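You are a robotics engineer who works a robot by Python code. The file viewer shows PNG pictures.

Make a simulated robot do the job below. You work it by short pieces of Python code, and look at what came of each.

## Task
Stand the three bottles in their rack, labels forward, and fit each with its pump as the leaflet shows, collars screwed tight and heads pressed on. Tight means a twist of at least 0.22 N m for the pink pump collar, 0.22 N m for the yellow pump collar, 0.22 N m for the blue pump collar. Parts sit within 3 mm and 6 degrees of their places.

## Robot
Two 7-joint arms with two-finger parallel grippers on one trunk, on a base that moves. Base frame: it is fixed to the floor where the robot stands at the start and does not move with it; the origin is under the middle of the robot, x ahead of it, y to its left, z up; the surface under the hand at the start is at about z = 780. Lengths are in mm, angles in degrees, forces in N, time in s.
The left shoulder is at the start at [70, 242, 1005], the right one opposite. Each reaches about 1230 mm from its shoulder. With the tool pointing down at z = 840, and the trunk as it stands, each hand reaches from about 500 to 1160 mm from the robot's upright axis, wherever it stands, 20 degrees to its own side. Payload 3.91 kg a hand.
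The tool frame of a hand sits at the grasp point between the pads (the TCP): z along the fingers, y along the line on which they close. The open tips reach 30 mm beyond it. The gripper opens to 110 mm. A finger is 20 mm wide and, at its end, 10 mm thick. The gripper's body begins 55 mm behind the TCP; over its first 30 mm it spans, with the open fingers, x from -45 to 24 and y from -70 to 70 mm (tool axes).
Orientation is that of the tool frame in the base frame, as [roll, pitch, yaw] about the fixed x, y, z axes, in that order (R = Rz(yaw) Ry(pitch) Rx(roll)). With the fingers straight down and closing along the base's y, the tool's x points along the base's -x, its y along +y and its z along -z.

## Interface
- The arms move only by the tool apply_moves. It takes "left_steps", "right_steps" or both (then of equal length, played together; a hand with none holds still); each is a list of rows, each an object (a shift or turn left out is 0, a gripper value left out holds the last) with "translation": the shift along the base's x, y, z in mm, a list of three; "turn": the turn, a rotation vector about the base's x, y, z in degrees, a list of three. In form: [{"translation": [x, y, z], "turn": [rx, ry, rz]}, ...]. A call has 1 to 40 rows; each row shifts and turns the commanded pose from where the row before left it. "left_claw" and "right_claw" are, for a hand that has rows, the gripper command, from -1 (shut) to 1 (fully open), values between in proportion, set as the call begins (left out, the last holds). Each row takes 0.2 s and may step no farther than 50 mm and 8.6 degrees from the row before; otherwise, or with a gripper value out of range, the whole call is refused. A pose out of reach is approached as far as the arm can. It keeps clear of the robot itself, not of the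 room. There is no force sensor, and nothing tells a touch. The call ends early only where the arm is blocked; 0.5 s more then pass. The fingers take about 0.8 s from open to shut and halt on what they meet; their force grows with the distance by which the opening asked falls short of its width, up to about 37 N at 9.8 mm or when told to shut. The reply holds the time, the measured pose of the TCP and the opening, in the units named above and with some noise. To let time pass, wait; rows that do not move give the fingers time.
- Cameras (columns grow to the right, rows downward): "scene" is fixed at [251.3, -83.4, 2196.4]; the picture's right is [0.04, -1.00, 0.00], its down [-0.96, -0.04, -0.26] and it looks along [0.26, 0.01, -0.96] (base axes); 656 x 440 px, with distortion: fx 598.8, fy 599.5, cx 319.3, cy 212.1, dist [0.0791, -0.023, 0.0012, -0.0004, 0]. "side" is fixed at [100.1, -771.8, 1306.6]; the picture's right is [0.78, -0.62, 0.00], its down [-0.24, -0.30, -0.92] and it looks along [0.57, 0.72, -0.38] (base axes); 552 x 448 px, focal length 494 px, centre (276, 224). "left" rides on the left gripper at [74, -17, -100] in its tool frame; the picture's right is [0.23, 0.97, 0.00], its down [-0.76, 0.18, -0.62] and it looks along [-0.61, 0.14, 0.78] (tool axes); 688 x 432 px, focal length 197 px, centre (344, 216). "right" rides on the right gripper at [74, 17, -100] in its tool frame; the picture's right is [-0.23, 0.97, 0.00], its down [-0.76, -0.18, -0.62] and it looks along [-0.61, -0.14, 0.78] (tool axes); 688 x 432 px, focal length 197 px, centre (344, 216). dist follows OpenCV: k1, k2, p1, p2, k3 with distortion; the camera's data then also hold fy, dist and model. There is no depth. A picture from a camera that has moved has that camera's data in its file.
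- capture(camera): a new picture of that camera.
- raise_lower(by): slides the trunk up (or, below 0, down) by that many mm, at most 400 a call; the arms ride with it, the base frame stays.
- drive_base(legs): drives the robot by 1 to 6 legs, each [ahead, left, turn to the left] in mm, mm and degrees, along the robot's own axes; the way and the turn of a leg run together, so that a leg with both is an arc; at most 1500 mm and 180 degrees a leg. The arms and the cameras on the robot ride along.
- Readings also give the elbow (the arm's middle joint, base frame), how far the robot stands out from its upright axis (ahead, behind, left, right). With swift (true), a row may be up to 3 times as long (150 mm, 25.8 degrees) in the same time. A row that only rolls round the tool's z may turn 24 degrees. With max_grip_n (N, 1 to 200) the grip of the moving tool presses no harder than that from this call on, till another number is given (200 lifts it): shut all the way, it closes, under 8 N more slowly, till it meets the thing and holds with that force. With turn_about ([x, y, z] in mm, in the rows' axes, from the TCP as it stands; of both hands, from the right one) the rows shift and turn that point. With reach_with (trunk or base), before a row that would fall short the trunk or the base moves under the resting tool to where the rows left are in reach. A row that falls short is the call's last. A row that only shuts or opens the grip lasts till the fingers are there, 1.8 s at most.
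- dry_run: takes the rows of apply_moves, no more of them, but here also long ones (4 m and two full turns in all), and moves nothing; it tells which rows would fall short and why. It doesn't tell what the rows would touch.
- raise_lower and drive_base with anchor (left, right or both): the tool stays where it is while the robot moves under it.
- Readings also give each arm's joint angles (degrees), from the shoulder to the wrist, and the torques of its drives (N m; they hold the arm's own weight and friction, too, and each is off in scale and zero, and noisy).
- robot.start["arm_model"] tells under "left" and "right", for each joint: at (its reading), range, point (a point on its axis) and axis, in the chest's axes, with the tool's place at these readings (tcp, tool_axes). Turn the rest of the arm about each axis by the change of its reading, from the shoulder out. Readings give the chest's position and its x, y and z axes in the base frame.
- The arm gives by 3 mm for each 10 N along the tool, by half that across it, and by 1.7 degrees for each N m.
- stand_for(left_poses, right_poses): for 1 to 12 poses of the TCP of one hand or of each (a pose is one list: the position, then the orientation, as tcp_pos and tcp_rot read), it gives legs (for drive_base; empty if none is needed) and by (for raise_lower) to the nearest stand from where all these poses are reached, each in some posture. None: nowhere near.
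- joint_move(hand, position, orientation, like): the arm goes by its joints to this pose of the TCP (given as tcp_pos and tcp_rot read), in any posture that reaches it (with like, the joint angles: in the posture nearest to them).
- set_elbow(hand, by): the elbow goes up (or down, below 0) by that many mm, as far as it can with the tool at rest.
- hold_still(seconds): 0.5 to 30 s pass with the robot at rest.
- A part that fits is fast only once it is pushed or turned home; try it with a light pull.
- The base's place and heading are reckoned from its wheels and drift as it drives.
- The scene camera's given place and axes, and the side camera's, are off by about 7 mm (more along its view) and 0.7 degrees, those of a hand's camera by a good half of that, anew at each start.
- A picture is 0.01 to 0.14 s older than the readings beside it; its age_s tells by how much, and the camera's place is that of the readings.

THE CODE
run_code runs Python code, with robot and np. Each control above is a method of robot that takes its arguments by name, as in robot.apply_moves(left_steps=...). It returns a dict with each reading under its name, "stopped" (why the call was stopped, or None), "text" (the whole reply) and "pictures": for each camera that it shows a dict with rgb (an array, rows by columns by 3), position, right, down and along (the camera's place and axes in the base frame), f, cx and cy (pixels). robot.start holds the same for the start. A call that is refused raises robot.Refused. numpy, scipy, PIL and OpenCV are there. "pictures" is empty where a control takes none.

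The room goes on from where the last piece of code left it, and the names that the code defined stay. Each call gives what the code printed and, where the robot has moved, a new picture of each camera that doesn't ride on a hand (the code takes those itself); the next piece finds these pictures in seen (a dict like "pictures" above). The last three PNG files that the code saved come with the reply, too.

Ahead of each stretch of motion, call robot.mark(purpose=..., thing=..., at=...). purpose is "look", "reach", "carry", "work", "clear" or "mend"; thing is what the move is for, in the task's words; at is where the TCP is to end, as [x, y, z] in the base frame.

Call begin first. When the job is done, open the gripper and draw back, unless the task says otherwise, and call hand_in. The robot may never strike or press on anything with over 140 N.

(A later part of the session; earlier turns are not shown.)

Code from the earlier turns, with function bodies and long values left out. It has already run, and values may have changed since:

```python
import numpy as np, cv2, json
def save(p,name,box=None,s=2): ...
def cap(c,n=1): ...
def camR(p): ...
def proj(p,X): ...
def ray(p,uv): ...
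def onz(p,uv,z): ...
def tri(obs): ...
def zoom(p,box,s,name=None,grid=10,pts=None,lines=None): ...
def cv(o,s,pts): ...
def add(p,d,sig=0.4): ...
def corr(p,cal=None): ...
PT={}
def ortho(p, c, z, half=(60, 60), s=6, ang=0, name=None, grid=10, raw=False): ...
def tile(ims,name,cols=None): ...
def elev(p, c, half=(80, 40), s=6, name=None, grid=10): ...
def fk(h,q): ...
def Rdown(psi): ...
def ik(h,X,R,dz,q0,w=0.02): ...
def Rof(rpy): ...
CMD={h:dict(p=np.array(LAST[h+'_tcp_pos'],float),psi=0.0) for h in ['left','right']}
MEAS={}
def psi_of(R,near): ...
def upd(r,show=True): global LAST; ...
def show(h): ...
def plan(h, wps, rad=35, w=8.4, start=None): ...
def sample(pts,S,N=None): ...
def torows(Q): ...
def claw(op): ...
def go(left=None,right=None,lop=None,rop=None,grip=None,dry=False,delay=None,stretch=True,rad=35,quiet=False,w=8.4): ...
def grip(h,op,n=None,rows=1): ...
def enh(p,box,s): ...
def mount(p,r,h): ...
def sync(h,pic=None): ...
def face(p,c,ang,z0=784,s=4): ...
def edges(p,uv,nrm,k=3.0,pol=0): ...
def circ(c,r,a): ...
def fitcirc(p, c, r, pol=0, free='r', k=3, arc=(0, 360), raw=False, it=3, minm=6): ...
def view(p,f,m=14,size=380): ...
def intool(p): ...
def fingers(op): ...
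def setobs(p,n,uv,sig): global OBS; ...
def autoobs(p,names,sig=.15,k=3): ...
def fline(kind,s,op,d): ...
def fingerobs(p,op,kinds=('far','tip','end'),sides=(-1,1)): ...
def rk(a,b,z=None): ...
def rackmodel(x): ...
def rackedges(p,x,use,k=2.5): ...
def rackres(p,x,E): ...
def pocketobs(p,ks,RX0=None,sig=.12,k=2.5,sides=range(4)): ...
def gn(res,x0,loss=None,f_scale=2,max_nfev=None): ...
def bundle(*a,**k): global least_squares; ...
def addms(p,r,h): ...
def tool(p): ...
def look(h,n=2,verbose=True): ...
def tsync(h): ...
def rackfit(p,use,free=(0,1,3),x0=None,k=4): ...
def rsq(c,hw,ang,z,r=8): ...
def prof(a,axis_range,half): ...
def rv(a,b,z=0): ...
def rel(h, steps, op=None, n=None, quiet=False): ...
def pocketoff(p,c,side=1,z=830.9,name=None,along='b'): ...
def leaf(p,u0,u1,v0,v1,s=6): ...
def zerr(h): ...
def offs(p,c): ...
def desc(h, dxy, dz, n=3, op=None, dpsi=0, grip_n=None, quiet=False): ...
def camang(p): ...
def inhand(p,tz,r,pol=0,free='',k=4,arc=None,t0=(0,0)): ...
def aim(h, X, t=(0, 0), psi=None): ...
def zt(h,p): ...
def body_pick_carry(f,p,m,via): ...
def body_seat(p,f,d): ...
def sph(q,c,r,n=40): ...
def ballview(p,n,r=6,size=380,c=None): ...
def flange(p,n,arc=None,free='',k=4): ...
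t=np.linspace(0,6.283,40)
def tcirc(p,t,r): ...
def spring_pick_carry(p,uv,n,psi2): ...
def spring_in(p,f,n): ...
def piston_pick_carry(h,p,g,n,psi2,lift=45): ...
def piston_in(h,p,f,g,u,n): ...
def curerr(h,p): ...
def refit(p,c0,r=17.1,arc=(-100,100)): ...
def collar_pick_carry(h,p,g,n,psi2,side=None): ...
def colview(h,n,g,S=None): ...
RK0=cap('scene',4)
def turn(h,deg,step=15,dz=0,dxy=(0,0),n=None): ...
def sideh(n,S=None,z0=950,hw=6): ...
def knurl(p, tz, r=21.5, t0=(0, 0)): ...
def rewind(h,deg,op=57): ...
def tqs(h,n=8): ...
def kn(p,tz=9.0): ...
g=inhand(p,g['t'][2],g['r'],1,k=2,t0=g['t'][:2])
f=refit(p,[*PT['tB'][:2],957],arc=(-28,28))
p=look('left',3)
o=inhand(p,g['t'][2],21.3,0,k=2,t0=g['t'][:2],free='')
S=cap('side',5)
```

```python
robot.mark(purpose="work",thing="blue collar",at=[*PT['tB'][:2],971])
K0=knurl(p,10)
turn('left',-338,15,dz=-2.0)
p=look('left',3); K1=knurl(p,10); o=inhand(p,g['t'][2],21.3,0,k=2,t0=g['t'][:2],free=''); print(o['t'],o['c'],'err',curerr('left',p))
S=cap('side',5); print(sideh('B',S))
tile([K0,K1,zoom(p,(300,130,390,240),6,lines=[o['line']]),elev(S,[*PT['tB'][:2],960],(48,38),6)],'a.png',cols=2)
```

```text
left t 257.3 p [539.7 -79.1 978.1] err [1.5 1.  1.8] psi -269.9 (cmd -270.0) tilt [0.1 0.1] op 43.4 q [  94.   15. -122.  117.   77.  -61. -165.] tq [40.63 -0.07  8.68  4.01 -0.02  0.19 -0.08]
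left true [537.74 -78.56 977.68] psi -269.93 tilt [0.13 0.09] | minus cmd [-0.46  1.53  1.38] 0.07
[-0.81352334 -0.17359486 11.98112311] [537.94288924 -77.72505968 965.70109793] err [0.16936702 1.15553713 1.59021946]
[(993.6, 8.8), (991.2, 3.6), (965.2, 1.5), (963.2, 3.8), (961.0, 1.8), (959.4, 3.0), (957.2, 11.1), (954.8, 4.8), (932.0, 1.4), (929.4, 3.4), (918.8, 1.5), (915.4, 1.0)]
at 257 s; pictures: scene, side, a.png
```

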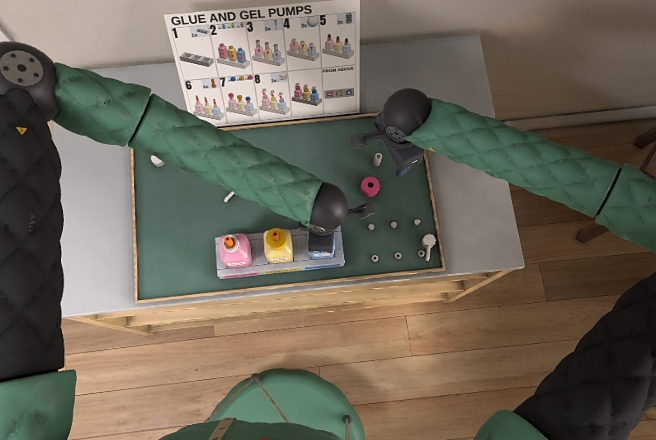

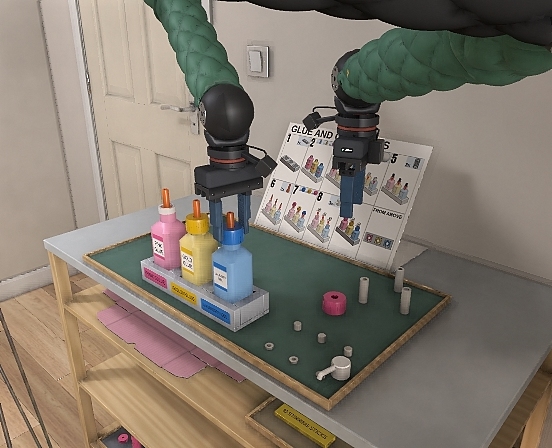

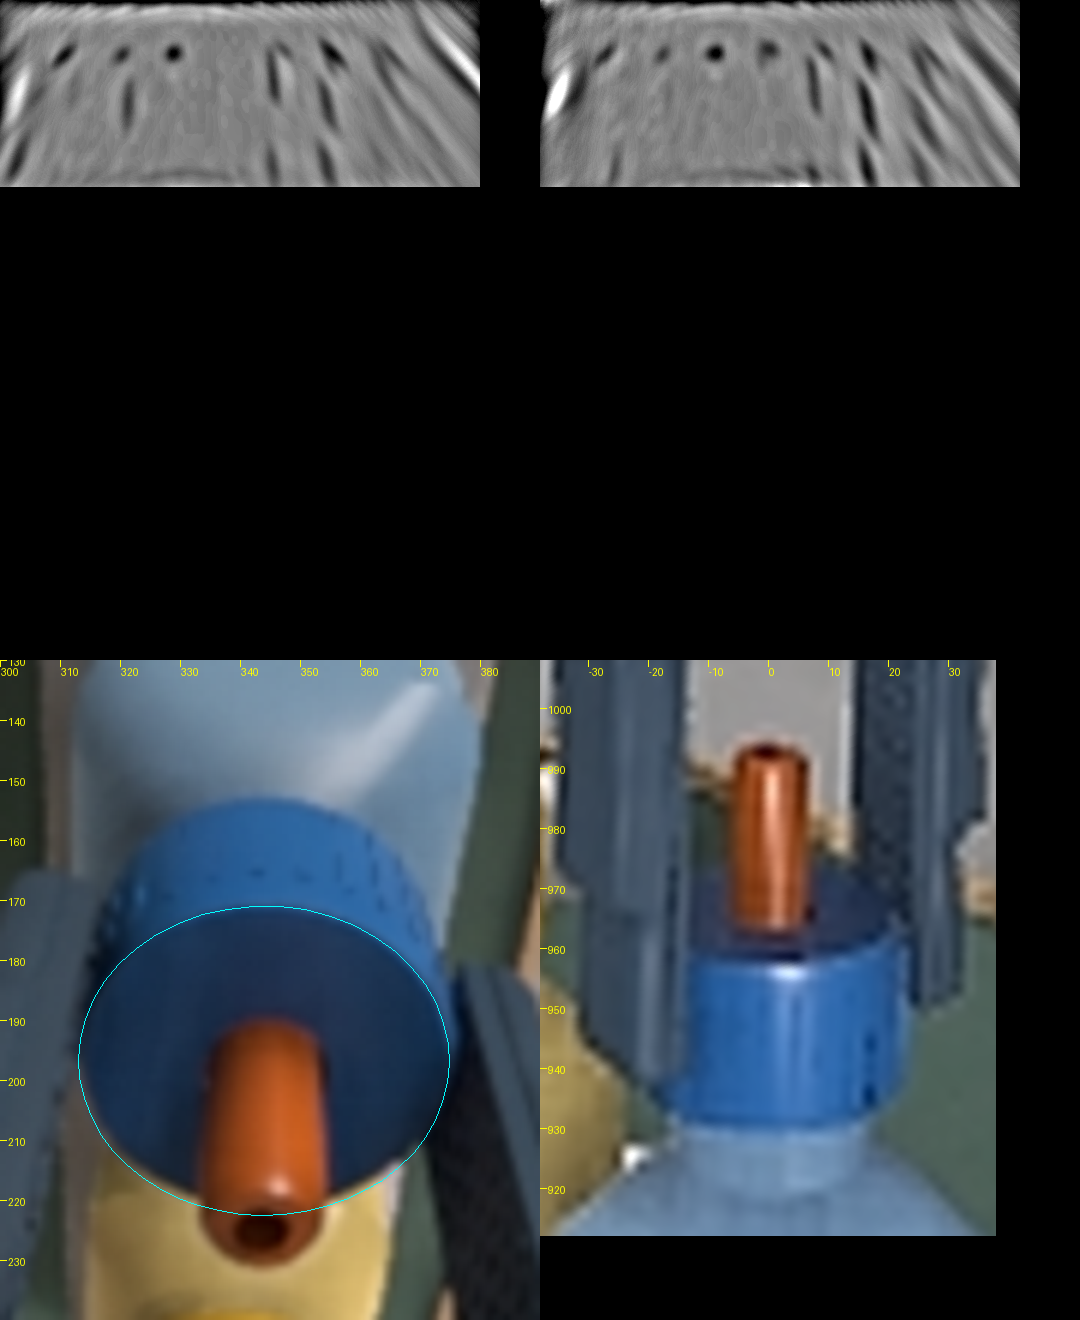

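```python
rewind('left',340); grip('left',0,15)
turn('left',-340,15,dz=-2.6)
S=cap('side',4); print(sideh('B',S))
assert MEAS['left']['tq'][6]>-.22
rewind('left',340); grip('left',0,15)
p=look('left',2); K0,tt=kn(p); print(tt)
turn('left',-340,15,dz=-2.6)
p=look('left',3); K1,tt=kn(p); print(tt)
S=cap('side',5); print(sideh('B',S))
tile([K0,K1,zoom(p,(300,130,390,240),6),elev(S,[*PT['tB'][:2],960],(48,38),6)],'a.png',cols=2)
```

```text
left t 258.0 p [539.1 -78.7 974.3] err [ 0.9  1.4 -2. ] psi -269.9 (cmd -270.0) tilt [-0.   0.2] op 56.9 q [  93.   15. -122.  117.   77.  -61. -165.] tq [44.37 -0.69 11.51  4.35 -0.37  0.33 -0.02]
left t 261.5 p [537.6 -79.1 975.3] err [-0.6  1.  -1. ] psi 70.4 (cmd 70.0) tilt [0.03 0.09] op 56.9 q [ 60.  23. -88. 117.  61. -94. 163.] tq [38.96 -0.98 12.07  8.84 -0.28  0.4  -0.14]
left t 262.8 p [538.1 -79.  975.5] err [-0.1  1.1 -0.8] psi 70.0 (cmd 70.0) tilt [-0.09  0.35] op 42.1 q [ 60.  23. -87. 117.  61. -94. 162.] tq [37.84 -0.67 11.67  8.09 -0.16  0.32 -0.06]
left t 267.9 p [538.5 -79.  973.5] err [ 0.3  1.1 -0.2] psi -270.1 (cmd -270.0) tilt [-0.2 -0.2] op 41.8 q [  94.   15. -122.  117.   77.  -60. -165.] tq [42.49 -0.04 10.88  4.42 -0.07  0.07  0.05]
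[(993.6, 7.9), (991.4, 5.3), (987.8, 0.9), (984.0, 0.9), (971.0, 1.0), (961.0, 2.6), (957.6, 2.6), (955.2, 9.4), (952.6, 2.3), (926.2, 4.1), (923.6, 1.5), (922.0, 0.9), (919.2, 2.4), (915.4, 1.1)]
left t 268.4 p [538.7 -78.9 973.2] err [ 0.5  1.2 -0.5] psi -270.1 (cmd -270.0) tilt [-0.2 -0.2] op 57.0 q [  94.   15. -122.  117.   77.  -60. -165.] tq [43.65 -0.51 11.38  3.78 -0.13  0.26 -0.05]
left t 272.0 p [539.1 -78.6 971.8] err [ 0.9  1.5 -1.9] psi 70.5 (cmd 70.0) tilt [-0.19  0.07] op 57.0 q [ 60.  23. -88. 117.  61. -94. 163.] tq [35.16 -0.73 12.73  8.76 -0.31  0.17 -0.12]
left t 273.6 p [538.9 -78.5 972.2] err [ 0.7  1.6 -1.5] psi 70.2 (cmd 70.0) tilt [-0.  0.] op 43.4 q [ 60.  23. -88. 117.  61. -94. 162.] tq [38.23 -1.61 11.23  8.67 -0.32  0.43 -0.03]
left true [538.15 -77.69 972.63] psi 70.12 tilt [-0.16 -0.03] | minus cmd [-0.05  2.39 -1.07] 0.12
[-1.86420255  0.16192898 11.06827912]
left t 278.7 p [537.6 -78.4 969.7] err [-0.6  1.7 -1.4] psi -269.7 (cmd -270.0) tilt [0.2 0.1] op 43.3 q [  93.   14. -123.  117.   76.  -60. -164.] tq [43.16 -0.66 11.29  5.34  0.61  0.62 -0.15]
left true [537.47 -78.51 968.58] psi -269.68 tilt [ 0.33 -0.06] | minus cmd [-0.73  1.57 -2.52] 0.32
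[-2.52900375  0.27290359 12.53063043]
[(993.8, 8.3), (991.4, 7.3), (987.8, 1.1), (960.0, 1.3), (958.0, 2.5), (954.4, 1.2), (951.8, 9.1), (949.2, 4.7), (926.0, 1.7), (923.8, 4.7), (919.6, 2.3), (915.6, 0.9)]
at 279 s; pictures: scene, side, a.png
```

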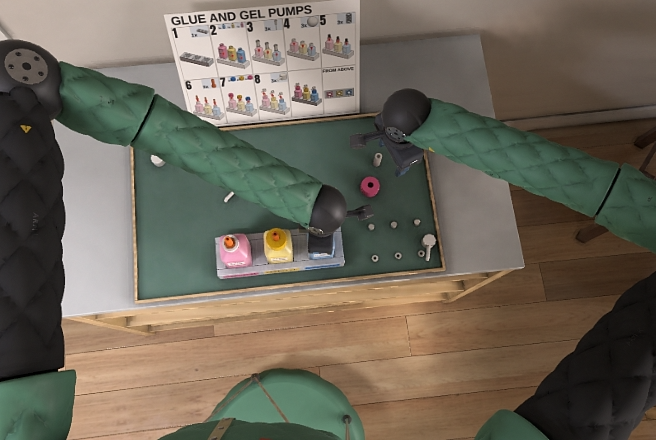

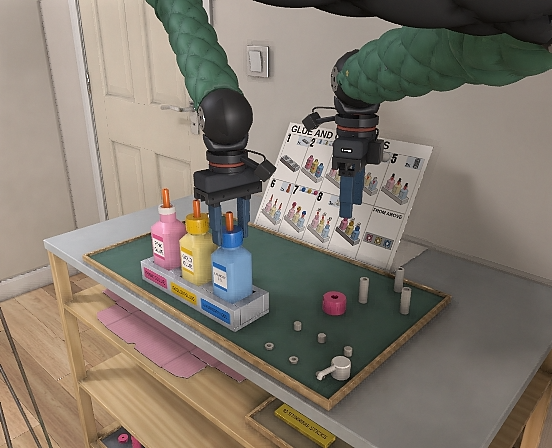

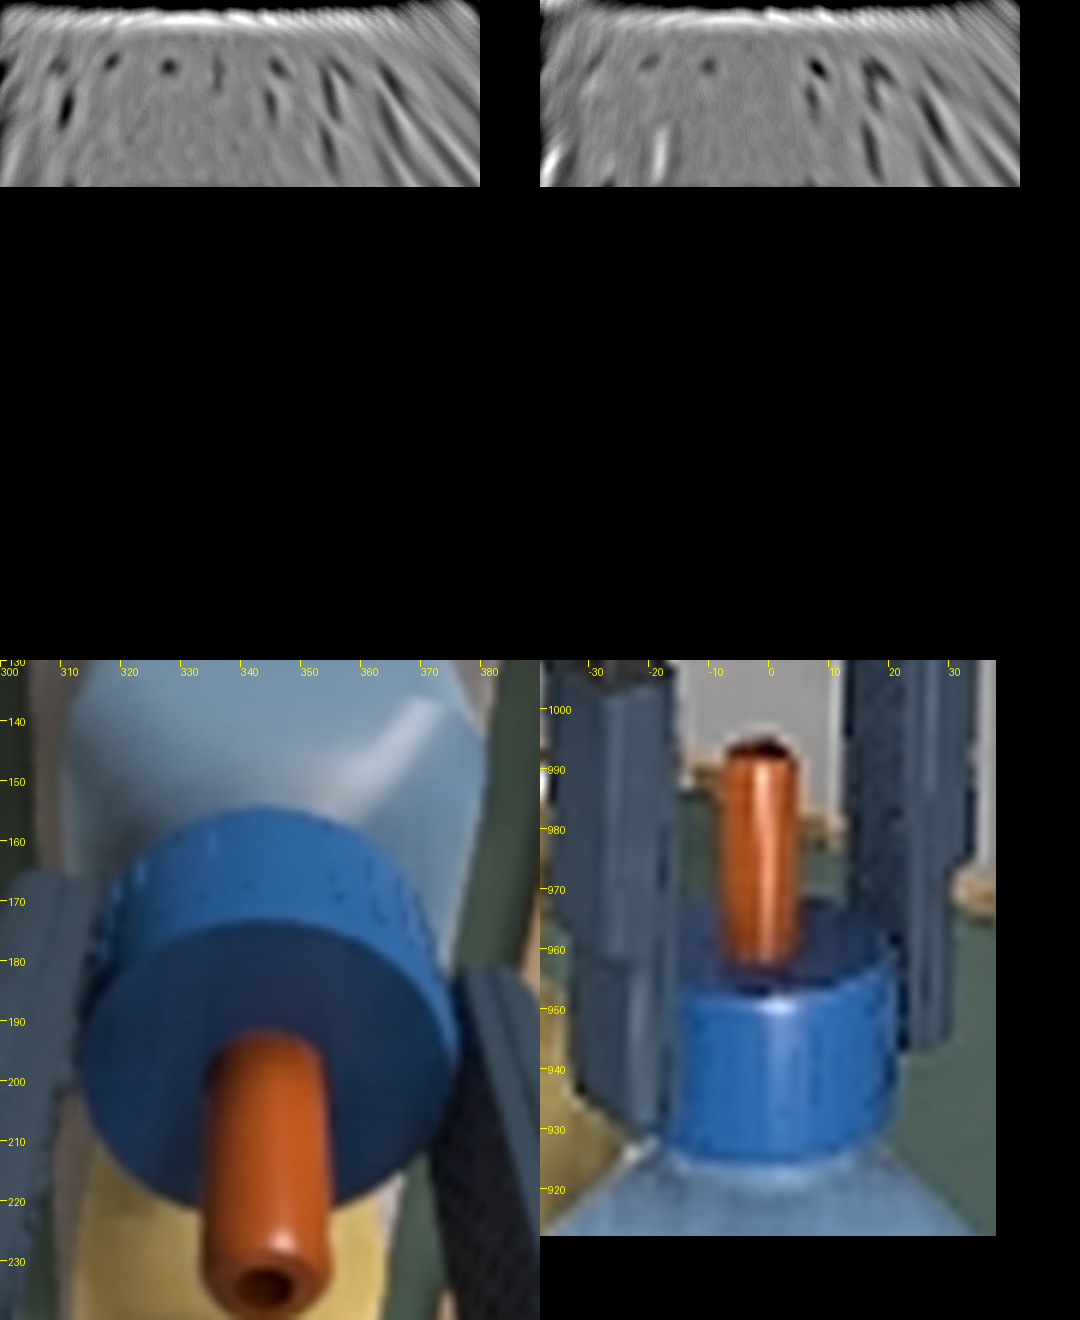

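```python
rewind('left',168)
p=look('left',3); o=inhand(p,10.5,21.3,0,k=3,free=''); print('collar',o['t'],o['c'],o['rms'])
grip('left',0,24)
def tighten(h,step=12,nmax=8,tq=.36,lag=.55):
    Ks=[kn(look(h,2,False))[0]]; out=[]
    for i in range(nmax):
        turn(h,-step,step)
        p=look(h,2,False); k,tt=kn(p); Ks.append(k); l=(MEAS[h]['psi']+p['psi'])/2-CMD[h]['psi']; out.append((round(float(MEAS[h]['tq'][6]),2),round(float(l),2),tt.round(1)))
        if MEAS[h]['tq'][6]<TQ0[h]-tq or l>lag: break
    print(out); return p,Ks
TQ0={'left':-.05,'right':.07}
p,Ks=tighten('left',15)
S=cap('side',5); print(sideh('B',S))
tile(Ks,'a.png',cols=2)
```

```text
left t 279.6 p [537.8 -78.4 969.3] err [-0.4  1.7 -1.8] psi -269.5 (cmd -270.0) tilt [0.1 0. ] op 57.1 q [  93.   14. -123.  117.   76.  -60. -164.] tq [43.1  -0.19 11.98  3.76 -0.19  0.39 -0.05]
left t 281.5 p [537.9 -80.1 969.9] err [-0.3 -0.  -1.2] psi -101.5 (cmd -102.0) tilt [-0.08  0.12] op 57.1 q [  79.   21. -108.  117.   70.  -76.   -1.] tq [42.07 -0.85 12.45  6.79 -0.28  0.38 -0.16]
left true [537.87 -80.98 970.06] psi -101.46 tilt [-0.09  0.1 ] | minus cmd [-0.33 -0.9  -1.04] 0.54
collar [ 0.86484555 -0.06006236 10.50133503] [537.9697203  -80.10484306 959.56248512] 0.33551719805798585
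left t 282.8 p [538.3 -79.8 970. ] err [ 0.1  0.3 -1.1] psi -101.8 (cmd -102.0) tilt [ 0.1  -0.02] op 42.0 q [  79.   21. -108.  117.   70.  -76.   -2.] tq [42.25 -1.12 12.15  5.83 -0.13  0.22 -0.14]
left t 283.4 p [539.3 -79.6 969.2] err [ 1.1  0.5 -1.9] psi -116.6 (cmd -117.0) tilt [-0.09  0.04] op 42.0 q [  80.   20. -110.  116.   71.  -74.  -16.] tq [42.48 -0.45 12.18  5.69 -0.2   0.03 -0.11]
left t 284.1 p [539.3 -79.5 969.1] err [ 1.1  0.6 -2. ] psi -132.0 (cmd -132.0) tilt [-0.28 -0.01] op 42.0 q [  82.   20. -111.  116.   71.  -73.  -31.] tq [42.76 -0.85 11.77  5.55 -0.34  0.32  0.08]
left t 284.6 p [539.2 -79.5 969. ] err [ 1.   0.6 -2.1] psi -146.6 (cmd -147.0) tilt [-0.19  0.11] op 42.0 q [  83.   19. -113.  116.   72.  -71.  -45.] tq [43.93 -0.16 13.19  5.77 -0.21  0.19 -0.01]
left t 285.3 p [540.5 -79.1 970.9] err [ 2.3  1.  -0.2] psi -161.8 (cmd -162.0) tilt [-0.32  0.  ] op 42.0 q [  84.   19. -114.  116.   72.  -70.  -60.] tq [44.15 -0.89 12.83  5.55 -0.78  0.18 -0.15]
left t 286.0 p [540.2 -78.9 970.9] err [ 2.   1.2 -0.2] psi -176.3 (cmd -177.0) tilt [-0.2  -0.01] op 42.0 q [  85.   18. -115.  116.   73.  -68.  -74.] tq [44.4  -0.21 12.64  5.22 -0.7   0.16 -0.28]
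[(-0.11, 0.29, array([ 0.4,  0.2, 12. ])), (0.08, -0.02, array([ 0.3,  0.3, 12.3])), (-0.01, 0.35, array([-0.1,  0.3, 12.9])), (-0.15, 0.29, array([-0. ,  0.2, 12.8])), (-0.28, 0.68, array([-0.1,  0.2, 12.9]))]
[(991.4, 5.6), (960.0, 1.1), (957.4, 2.7), (954.4, 1.5), (951.6, 7.3), (949.0, 3.6), (926.0, 2.3), (923.8, 5.9), (919.8, 2.9)]
at 286 s; pictures: scene, side, a.png
```

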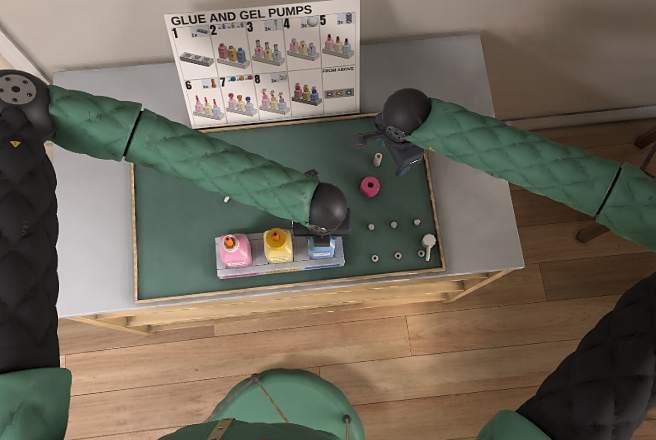

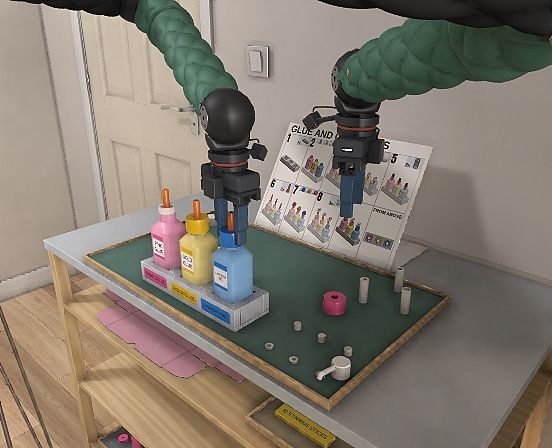

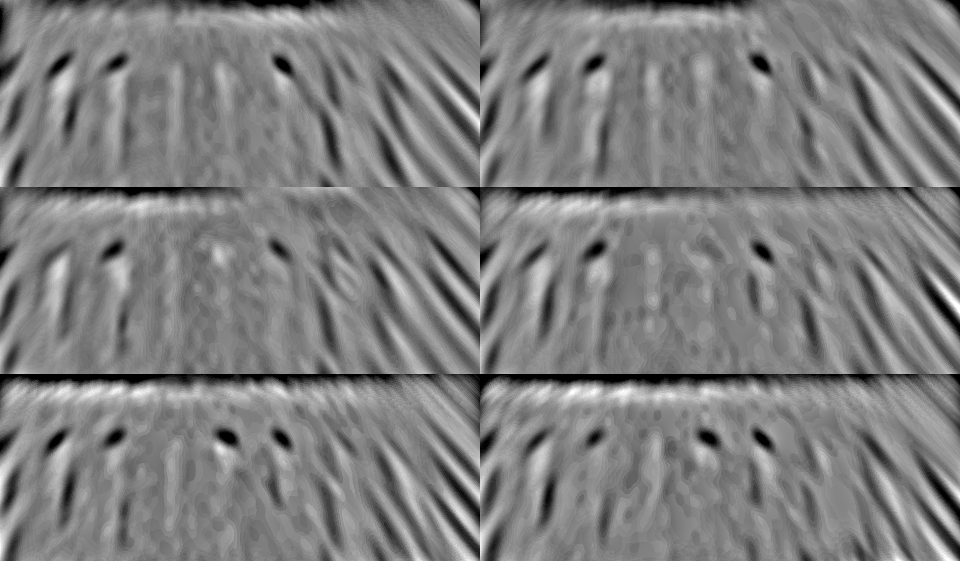

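```python
turn('left',-10,10)
p=look('left',3); k,tt=kn(p); print(tt); Ks.append(k)
tile(Ks[-3:],'a.png',cols=1)
```

```text
left t 286.5 p [540.1 -78.7 970.8] err [ 1.9  1.4 -0.3] psi -186.3 (cmd -187.0) tilt [-0.2   0.02] op 42.0 q [  86.   18. -116.  116.   73.  -67.  -84.] tq [43.63 -1.26 12.04  5.14 -0.45  0.23 -0.52]
left true [537.43 -78.38 970.21] psi -186.32 tilt [-0.24  0.04] | minus cmd [-0.77  1.71 -0.89] 0.68
[-0.09442115  0.09635065 12.71169392]
at 287 s; pictures: scene, side, a.png
```

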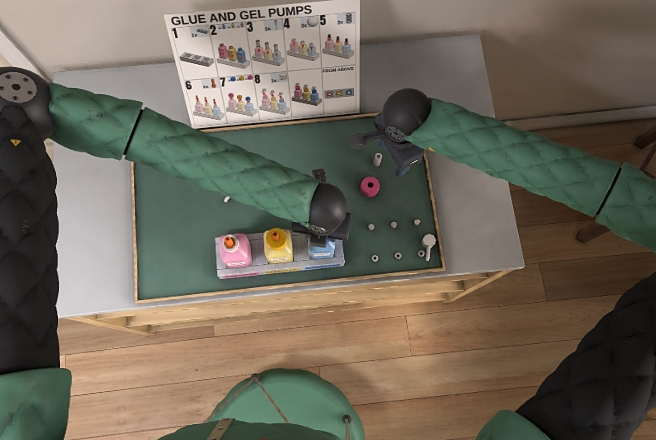

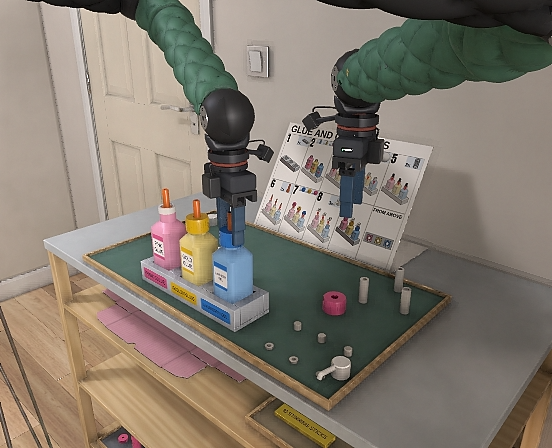

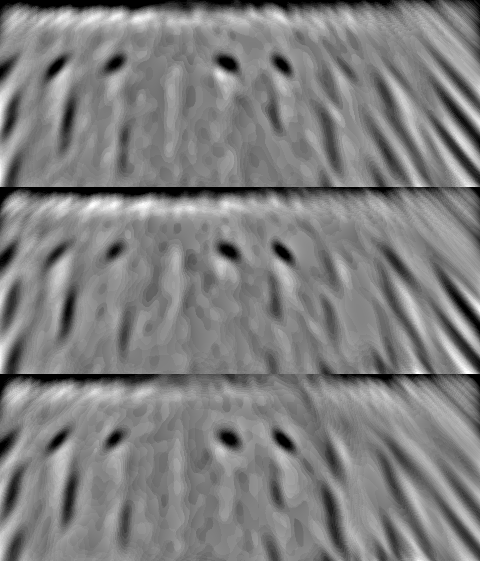

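```python
c=CMD['left']['p'].copy(); ps=CMD['left']['psi']
robot.mark(purpose="clear",thing="blue collar",at=[c[0],c[1],1045])
grip('left',57)
xa,ya=aim('left',(735.0,328.0),(0,0),-170)
x,y=aim('right',PT['cP'],(0,0),20)
robot.mark(purpose="reach",thing="pink collar (right hand), pump head (left hand)",at=[*PT['cP'][:2],826.5])
go(left=[(c[0],c[1],1052,ps,35,18),(xa-40,ya-70,1040,-175,48,50),(xa,ya,930,-170,42,25),(xa,ya,863,-170,22)],
   right=[(x,y,950,5,25,25),(x,y,860,20,18)],delay={'right':6})
p=look('right',3); g=fitcirc(p,PT['cP'],6.8,1,k=4,free=''); print(g['c'],g['rms'],offs(p,g['c']))
pl=look('left',4)
C=cap('scene',6)
tile([zoom(p,(290,90,400,220),6,lines=[g['line']]),ortho(pl,(735,328),811,(65,45),6),zoom(C,(205,205,355,290),5)],'a.png')
```

```text
left t 287.1 p [538.6 -78.5 970.4] err [ 0.4  1.6 -0.7] psi -186.7 (cmd -187.0) tilt [-0.3   0.04] op 57.3 q [  86.   18. -116.  116.   73.  -67.  -84.] tq [43.59 -1.2  12.07  5.2  -0.12  0.3  -0.08]
left t 292.3 p [735.6 326.8 861.2] err [ 1.4 -0.4 -1.8] psi -169.8 (cmd -170.0) tilt [ 0.13 -0.18] op 57.3 q [  82.   48. -120.   96.   79.  -55. -117.] tq [41.66  2.48 11.51  3.53 -0.34  0.29 -0.05]
right t 292.3 p [ 700.2 -188.1  863.3] err [1.3 2.3 3.3] psi 20.1 (cmd 20.0) tilt [-0.16  0.15] op 62.4 q [  74.   42. -109.  102. -110.   64. -134.] tq [44.41  5.54 16.06  3.12 -0.03  0.07  0.02]
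right true [ 699.46 -188.47  863.12] psi 20.04 tilt [-0.22  0.05] | minus cmd [0.59 1.97 3.12] 0.04
[ 697.73629879 -187.74409722  815.55733428] 0.12436897677756875 [ -1.71984798   0.72836336 -47.56109468]
left true [734.88 327.65 861.69] psi -169.82 tilt [ 0.09 -0.18] | minus cmd [ 0.68  0.45 -1.31] 0.18
at 292 s; pictures: scene, side
```

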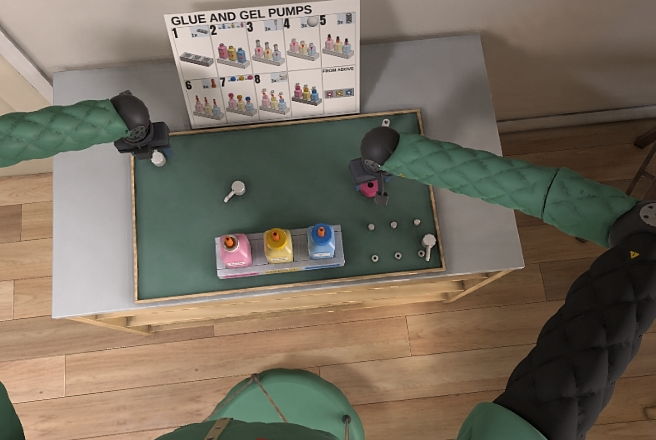

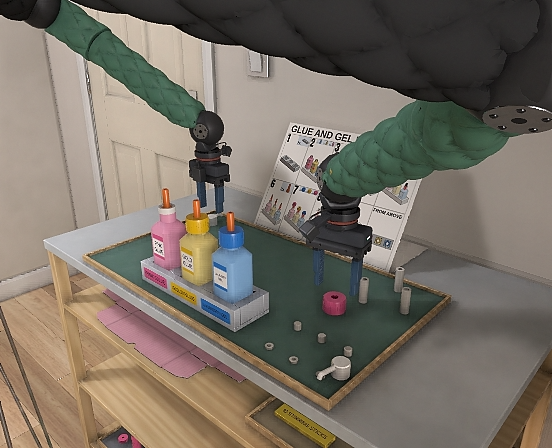

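```python
tile([zoom(p,(290,90,400,220),6,lines=[g['line']]),ortho(pl,(735,328),811,(65,45),6),zoom(C,(205,205,355,290),4),zoom(RK0,(205,205,355,290),4)],'a.png',cols=2)
for ps2,tot in [(80,330),(85,340),(90,345)]:
    d=np.array([*PT['tP'][:2],1043])-CMD['right']['p']
    rows=[dict(translation=[0,0,200],turn=[0,0,0]),dict(translation=[d[0],d[1],d[2]-200],turn=[0,0,ps2-20]),dict(translation=[0,0,-66],turn=[0,0,0])]+[dict(translation=[0,0,-.12],turn=[0,0,-tot/23])]*23
    print(ps2,tot,robot.dry_run(right_steps=rows)['text'])
```

```text
80 330 every row is in reach
85 340 every row is in reach
90 345 every row is in reach
at 292 s; pictures: scene, side, a.png
```

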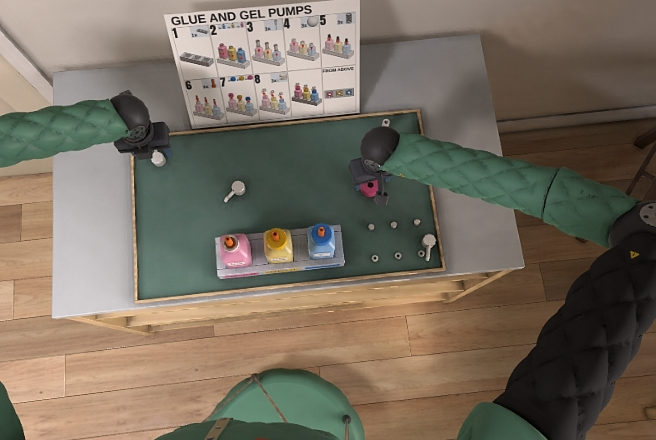

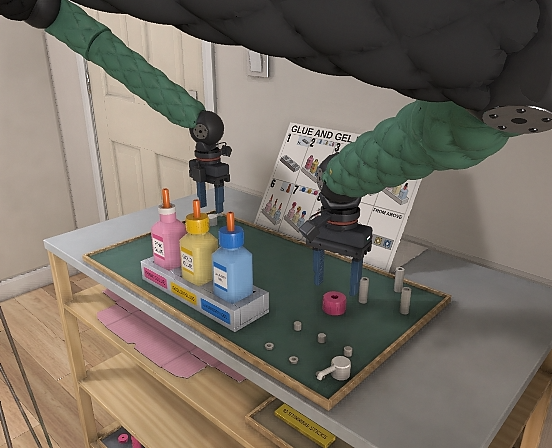

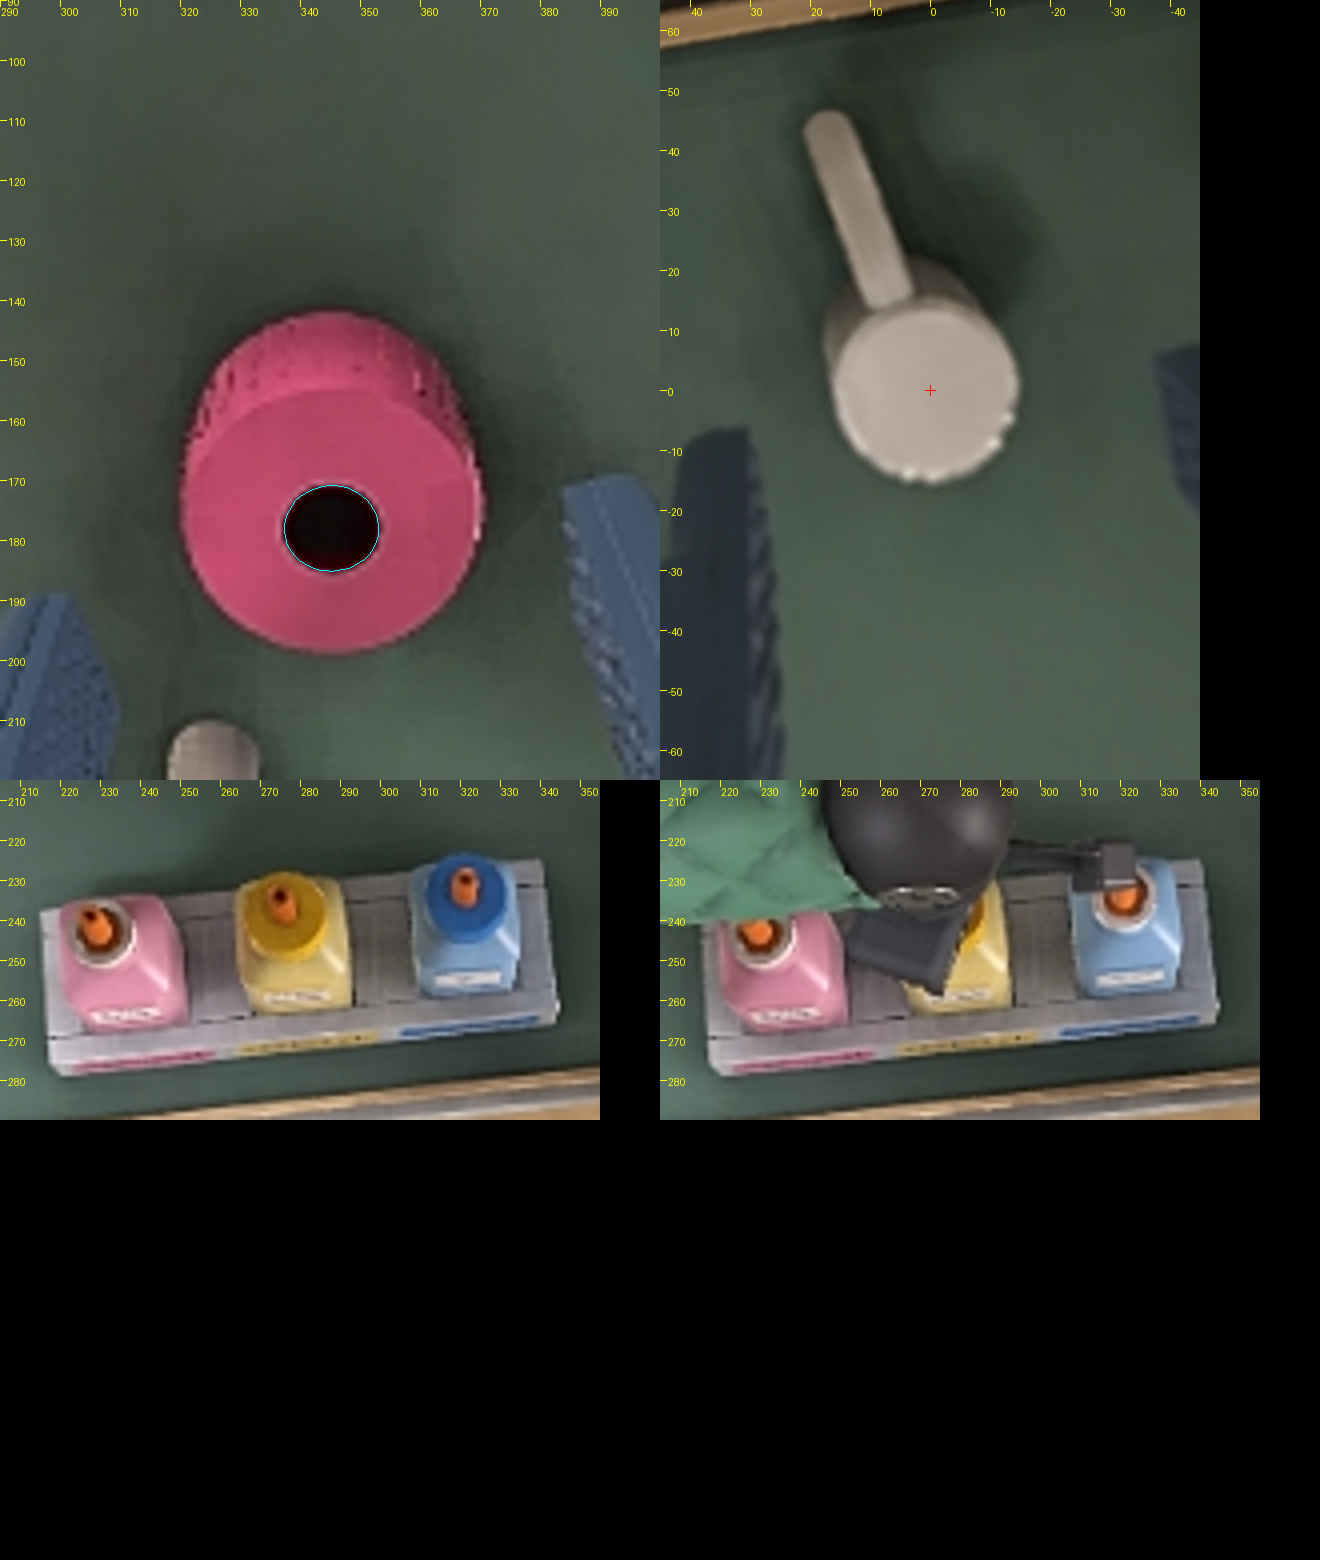

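```python
robot.mark(purpose="reach",thing="pink collar",at=[*PT['cP'][:2],826.5])
p,f,g,S=collar_pick_carry('right',p,g,'P',84)
```

```text
right t 293.5 p [ 696.9 -187.3  825.9] err [-0.2  2.4  2.6] psi 20.1 (cmd 20.0) tilt [-0.16  0.15] op 62.4 q [  72.   41. -109.  100. -111.   62. -134.] tq [42.78  6.61 16.14  4.23  0.   -0.05  0.16]
right t 294.9 p [ 696.4 -187.3  825.4] err [-0.7  2.4  2.1] psi 20.1 (cmd 20.0) tilt [-0.13  0.06] op 42.8 q [  72.   41. -109.  100. -111.   62. -134.] tq [44.4   5.84 15.18  4.32  0.1   0.19 -0.08]
right true [ 696.89 -187.41  825.31] psi 20.02 tilt [-0.14 -0.01] | minus cmd [-0.25  2.3   2.02] 0.02
hole in tool [-1.36817452  0.17926444  9.75038398] 6.983829498035576 0.10603329855096072
right t 299.2 p [ 511.2  107.  1042. ] err [1.4 0.5 1.5] psi 83.9 (cmd 84.0) tilt [-0.09  0.11] op 42.7 q [  85.   18. -106.  121. -104.   78. -158.] tq [44.06  0.53 15.72  2.67  0.05  0.12  0.06]
right true [ 511.28  109.12 1041.63] psi 83.91 tilt [-0.17  0.16] | minus cmd [1.44 2.66 1.13] -0.09
hole in tool [-1.31338083  0.20326658  9.75032636] [ 511.18399148  110.47830789 1031.88110635]
flange [507.74311311 111.51856635 957.        ] [-1.79824835  3.49438789 84.64381936] 0.07883101059761895 err [2.00059702 0.94600791 1.46373441]
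at 299 s; pictures: scene, side, a.png
```

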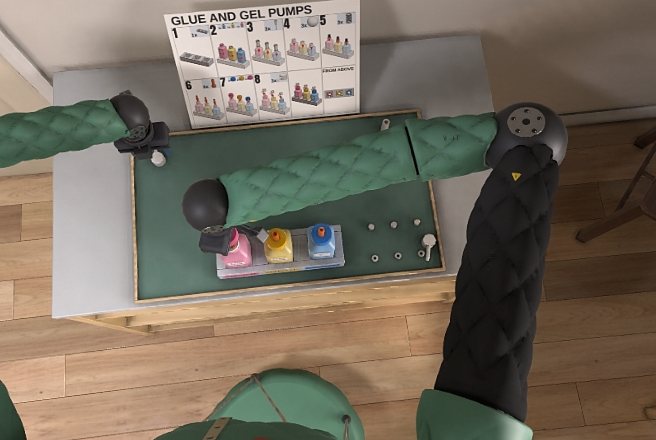

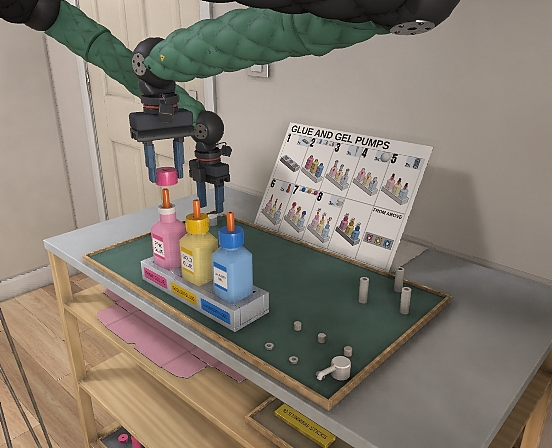

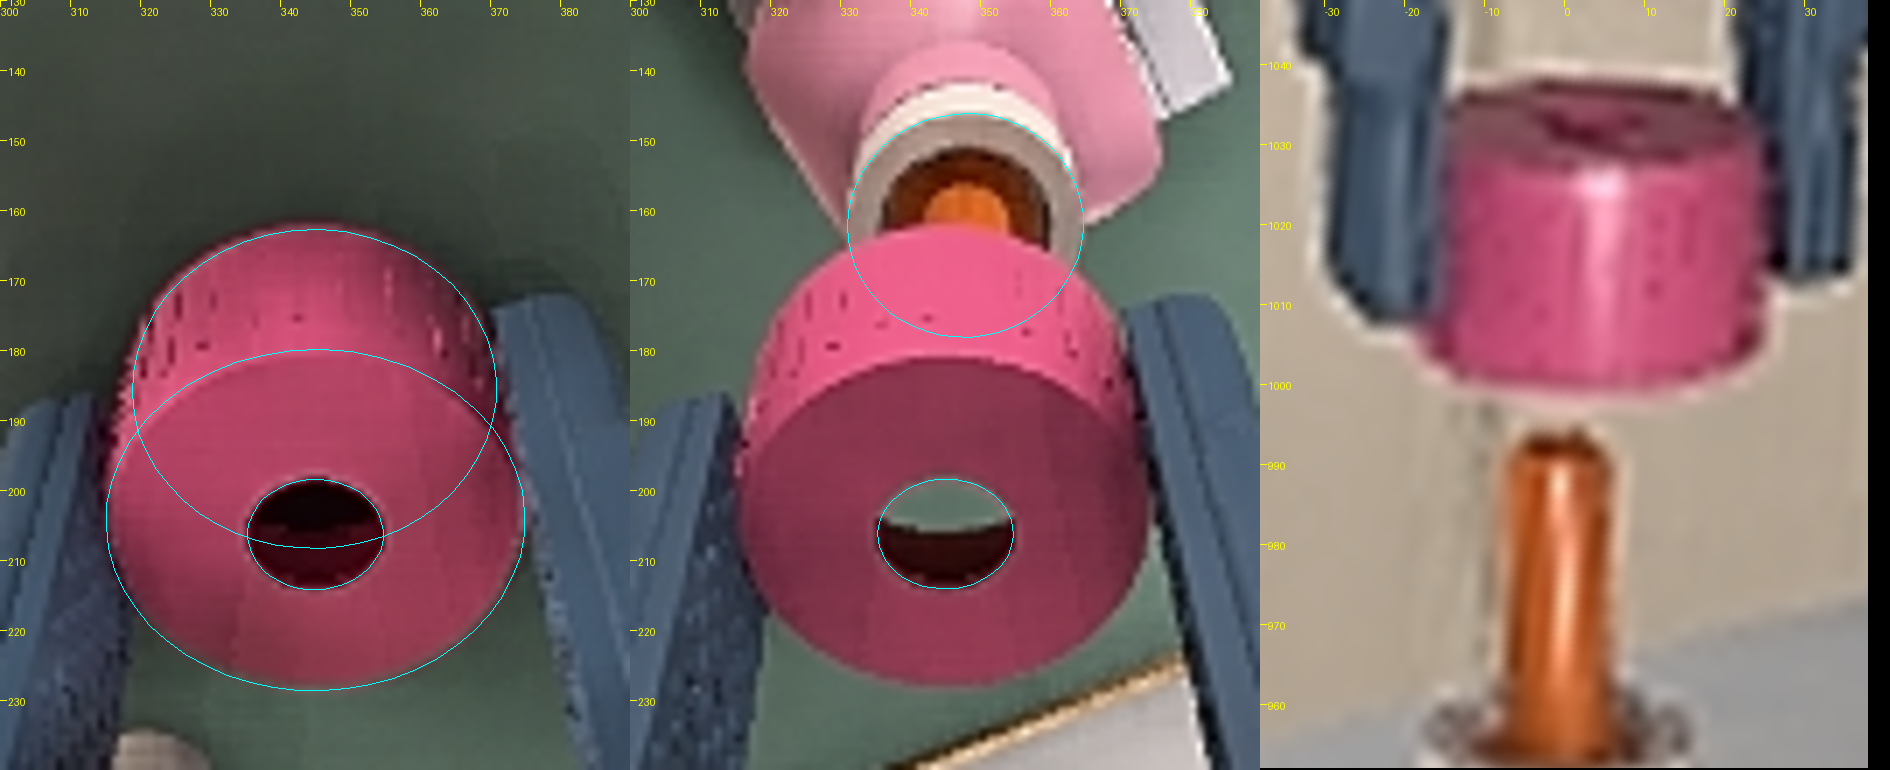

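```python
desc('right',(-1.7,.2),-30,3)
p=look('right',4); g=inhand(p,g['t'][2],g['r'],1,k=2,t0=g['t'][:2]); print('hole',g['t'],g['c'],'err',curerr('right',p))
f=refit(p,[507.7,111.3,957],arc=(-28,28)); print(f['c'],f['t'],f['rms'])
S=cap('side',6)
tile([zoom(p,(315,135,375,225),9,lines=[g['line'],f['line'],proj(corr(p),circ(np.array([*f['c'][:2],993]),5.6,t))]),elev(S,[*PT['tP'][:2],980],(48,38),8)],'a.png')
```

```text
right t 300.4 p [ 508.3  107.6 1013.7] err [0.2 0.9 3.2] psi 83.9 (cmd 84.0) tilt [0.01 0.1 ] op 42.7 q [  83.   18. -108.  120. -106.   76. -158.] tq [44.17 -0.59 16.13  3.2   0.07  0.12 -0.05]
right true [ 508.53  108.23 1013.74] psi 83.85 tilt [-0.17  0.17] | minus cmd [0.39 1.56 3.24] -0.15
hole [-1.29695873  0.19346338  9.75024898] [ 508.44496272  109.56712608 1003.99717473] err [0.87706709 0.59780035 3.37158718]
[507.87611238 111.58872412 957.        ] [-3.11890774  0.81742137 56.75488769] 0.08792047527035077
at 300 s; pictures: scene, side, a.png
```

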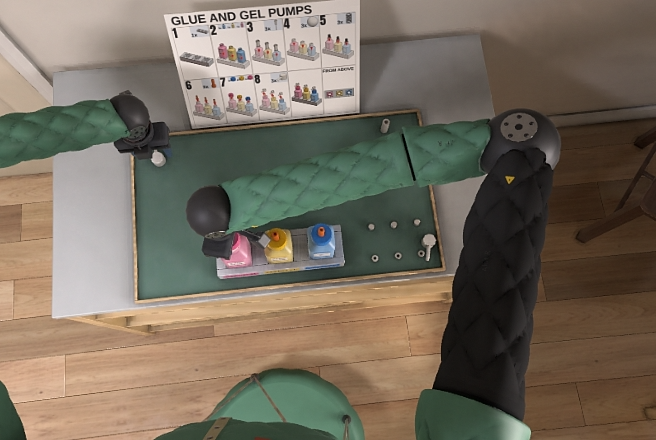

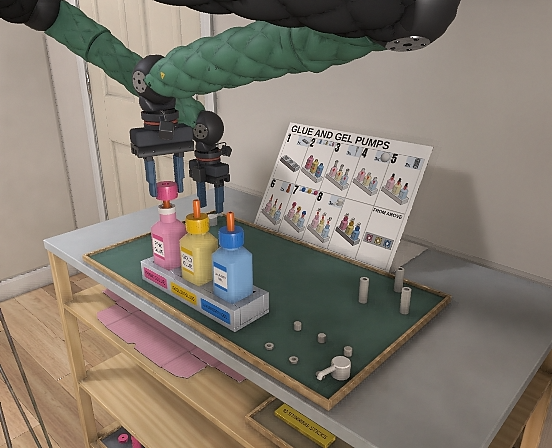

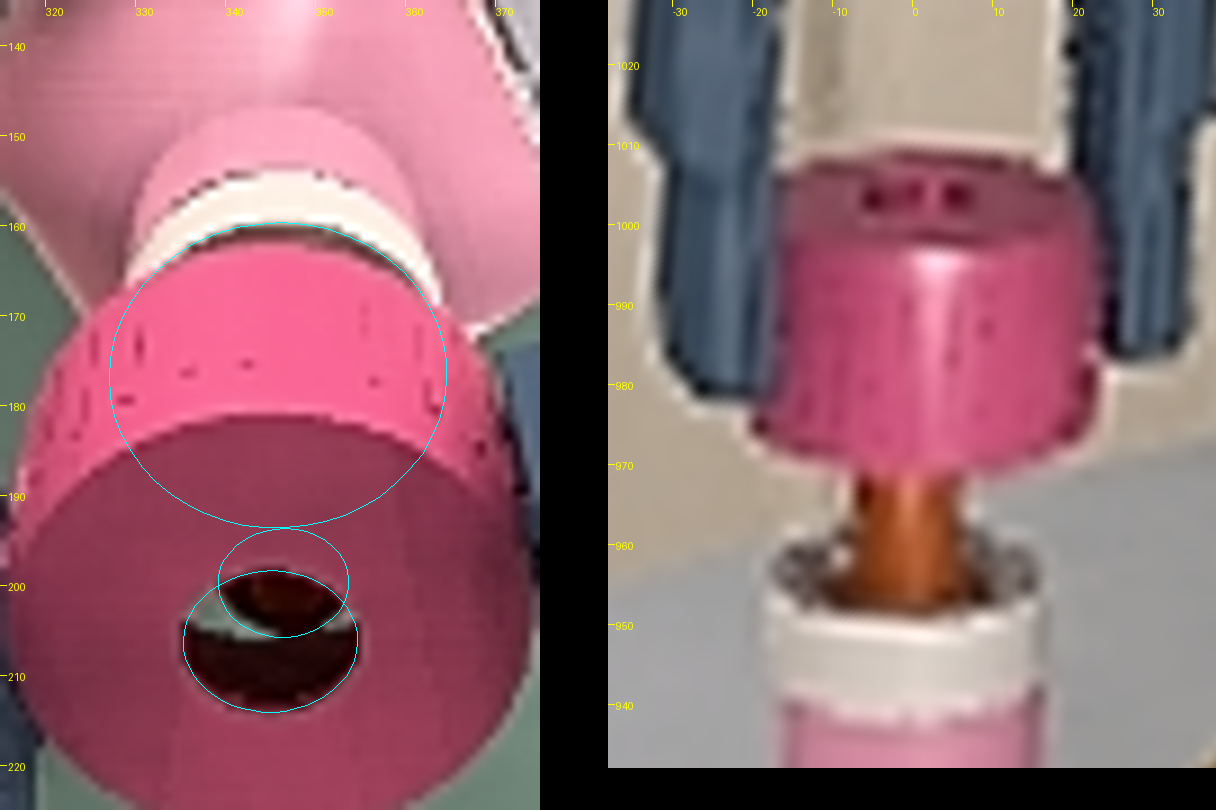

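```python
desc('right',(-.5,1.6),-21,4)
p=look('right',3); o=inhand(p,g['t'][2],21.3,0,k=2,t0=g['t'][:2],free=''); print(o['t'],o['c'],'err',curerr('right',p))
S=cap('side',5)
tile([zoom(p,(300,135,390,245),7,lines=[g['line'],o['line']]),elev(S,[*PT['tP'][:2],970],(48,38),8)],'a.png')
```

```text
right t 301.9 p [507.4 109.8 991.8] err [-0.2  1.5  2.3] psi 83.9 (cmd 84.0) tilt [-0.09  0.11] op 42.7 q [  82.   17. -109.  119. -108.   76. -158.] tq [45.   -1.03 15.28  4.22 -0.12  0.07  0.04]
right true [505.29 109.44 990.54] psi 83.82 tilt [-0.22  0.19] | minus cmd [-2.35  1.18  1.04] -0.18
[-0.93699808  0.39164542  9.7500352 ] [504.96519011 110.44771535 980.79872502] err [-0.69134592  0.70488265  1.82212741]
at 302 s; pictures: scene, side, a.png
```

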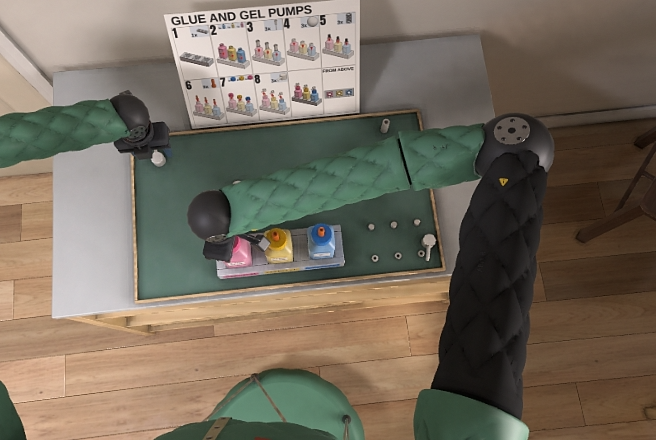

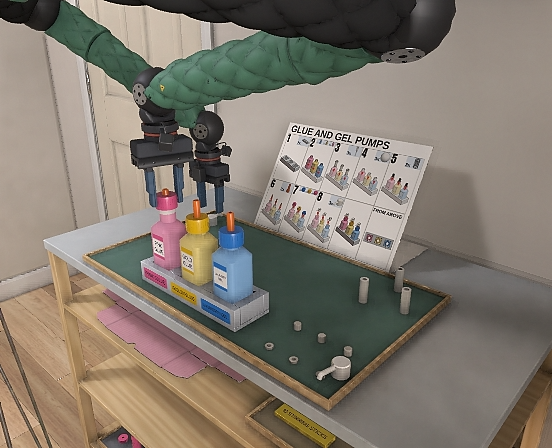

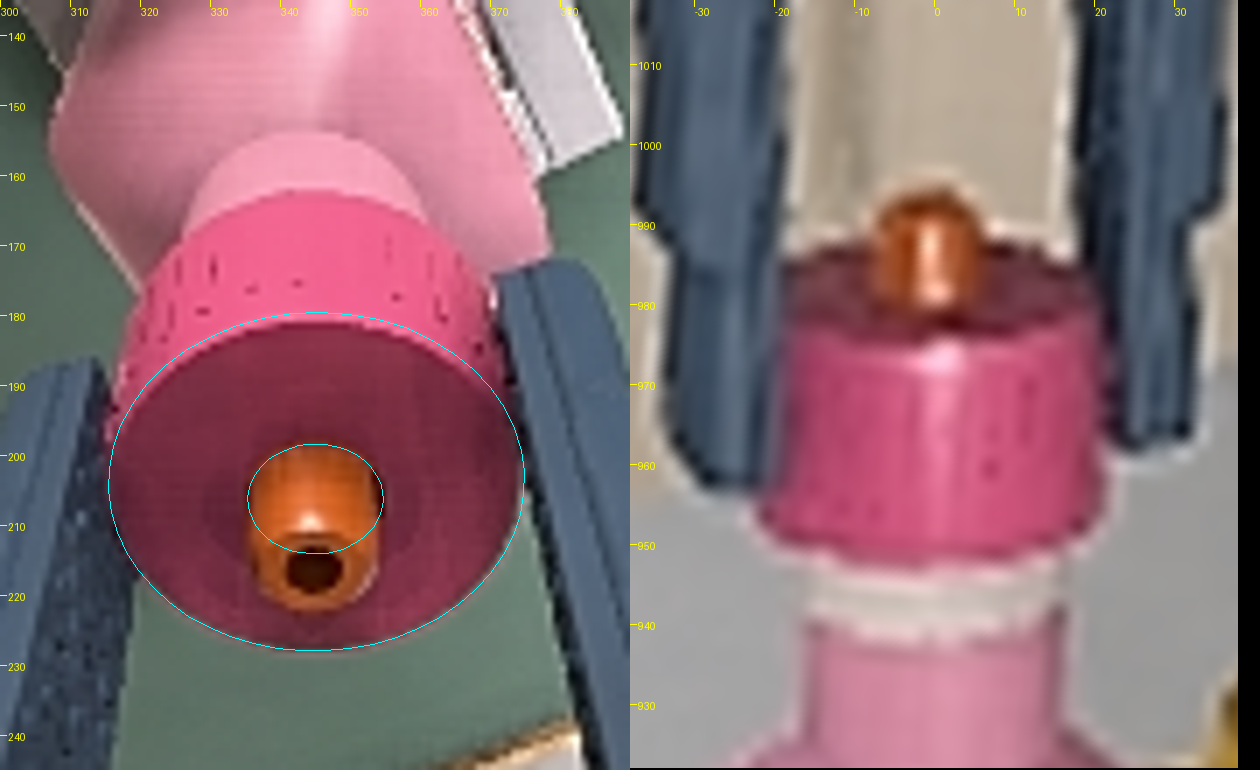

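```python
desc('right',(.6,0),-16,4)
p=look('right',3); o=inhand(p,g['t'][2],21.0,0,k=2,t0=g['t'][:2],free=''); print(o['t'],o['c'],'err',curerr('right',p))
S=cap('side',5); print(sideh('P',S))
tile([zoom(p,(300,135,390,245),7,lines=[g['line'],o['line']]),elev(S,[*PT['tP'][:2],960],(48,38),8)],'a.png')
```

```text
right t 303.1 p [507.2 109.5 979.1] err [-1.   1.2  5.6] psi 83.9 (cmd 84.0) tilt [-0.1   0.01] op 42.7 q [  81.   17. -109.  118. -109.   75. -158.] tq [41.08 -1.29 13.43  2.75 -0.16 -0.36  0.06]
right true [505.88 109.72 978.41] psi 83.91 tilt [-0.16 -0.02] | minus cmd [-2.36  1.45  4.91] -0.09
[-1.7009537   0.21362052  9.75005619] [505.82199497 111.42631511 968.65706405] err [-1.09644261  0.69191749  5.4037705 ]
[(993.6, 5.4), (990.6, 3.7), (975.2, 1.3), (970.0, 1.1), (967.4, 3.1), (962.6, 8.2), (958.8, 2.2), (937.4, 1.0), (934.4, 2.6), (920.4, 2.3), (917.2, 1.1)]
at 303 s; pictures: scene, side, a.png
```

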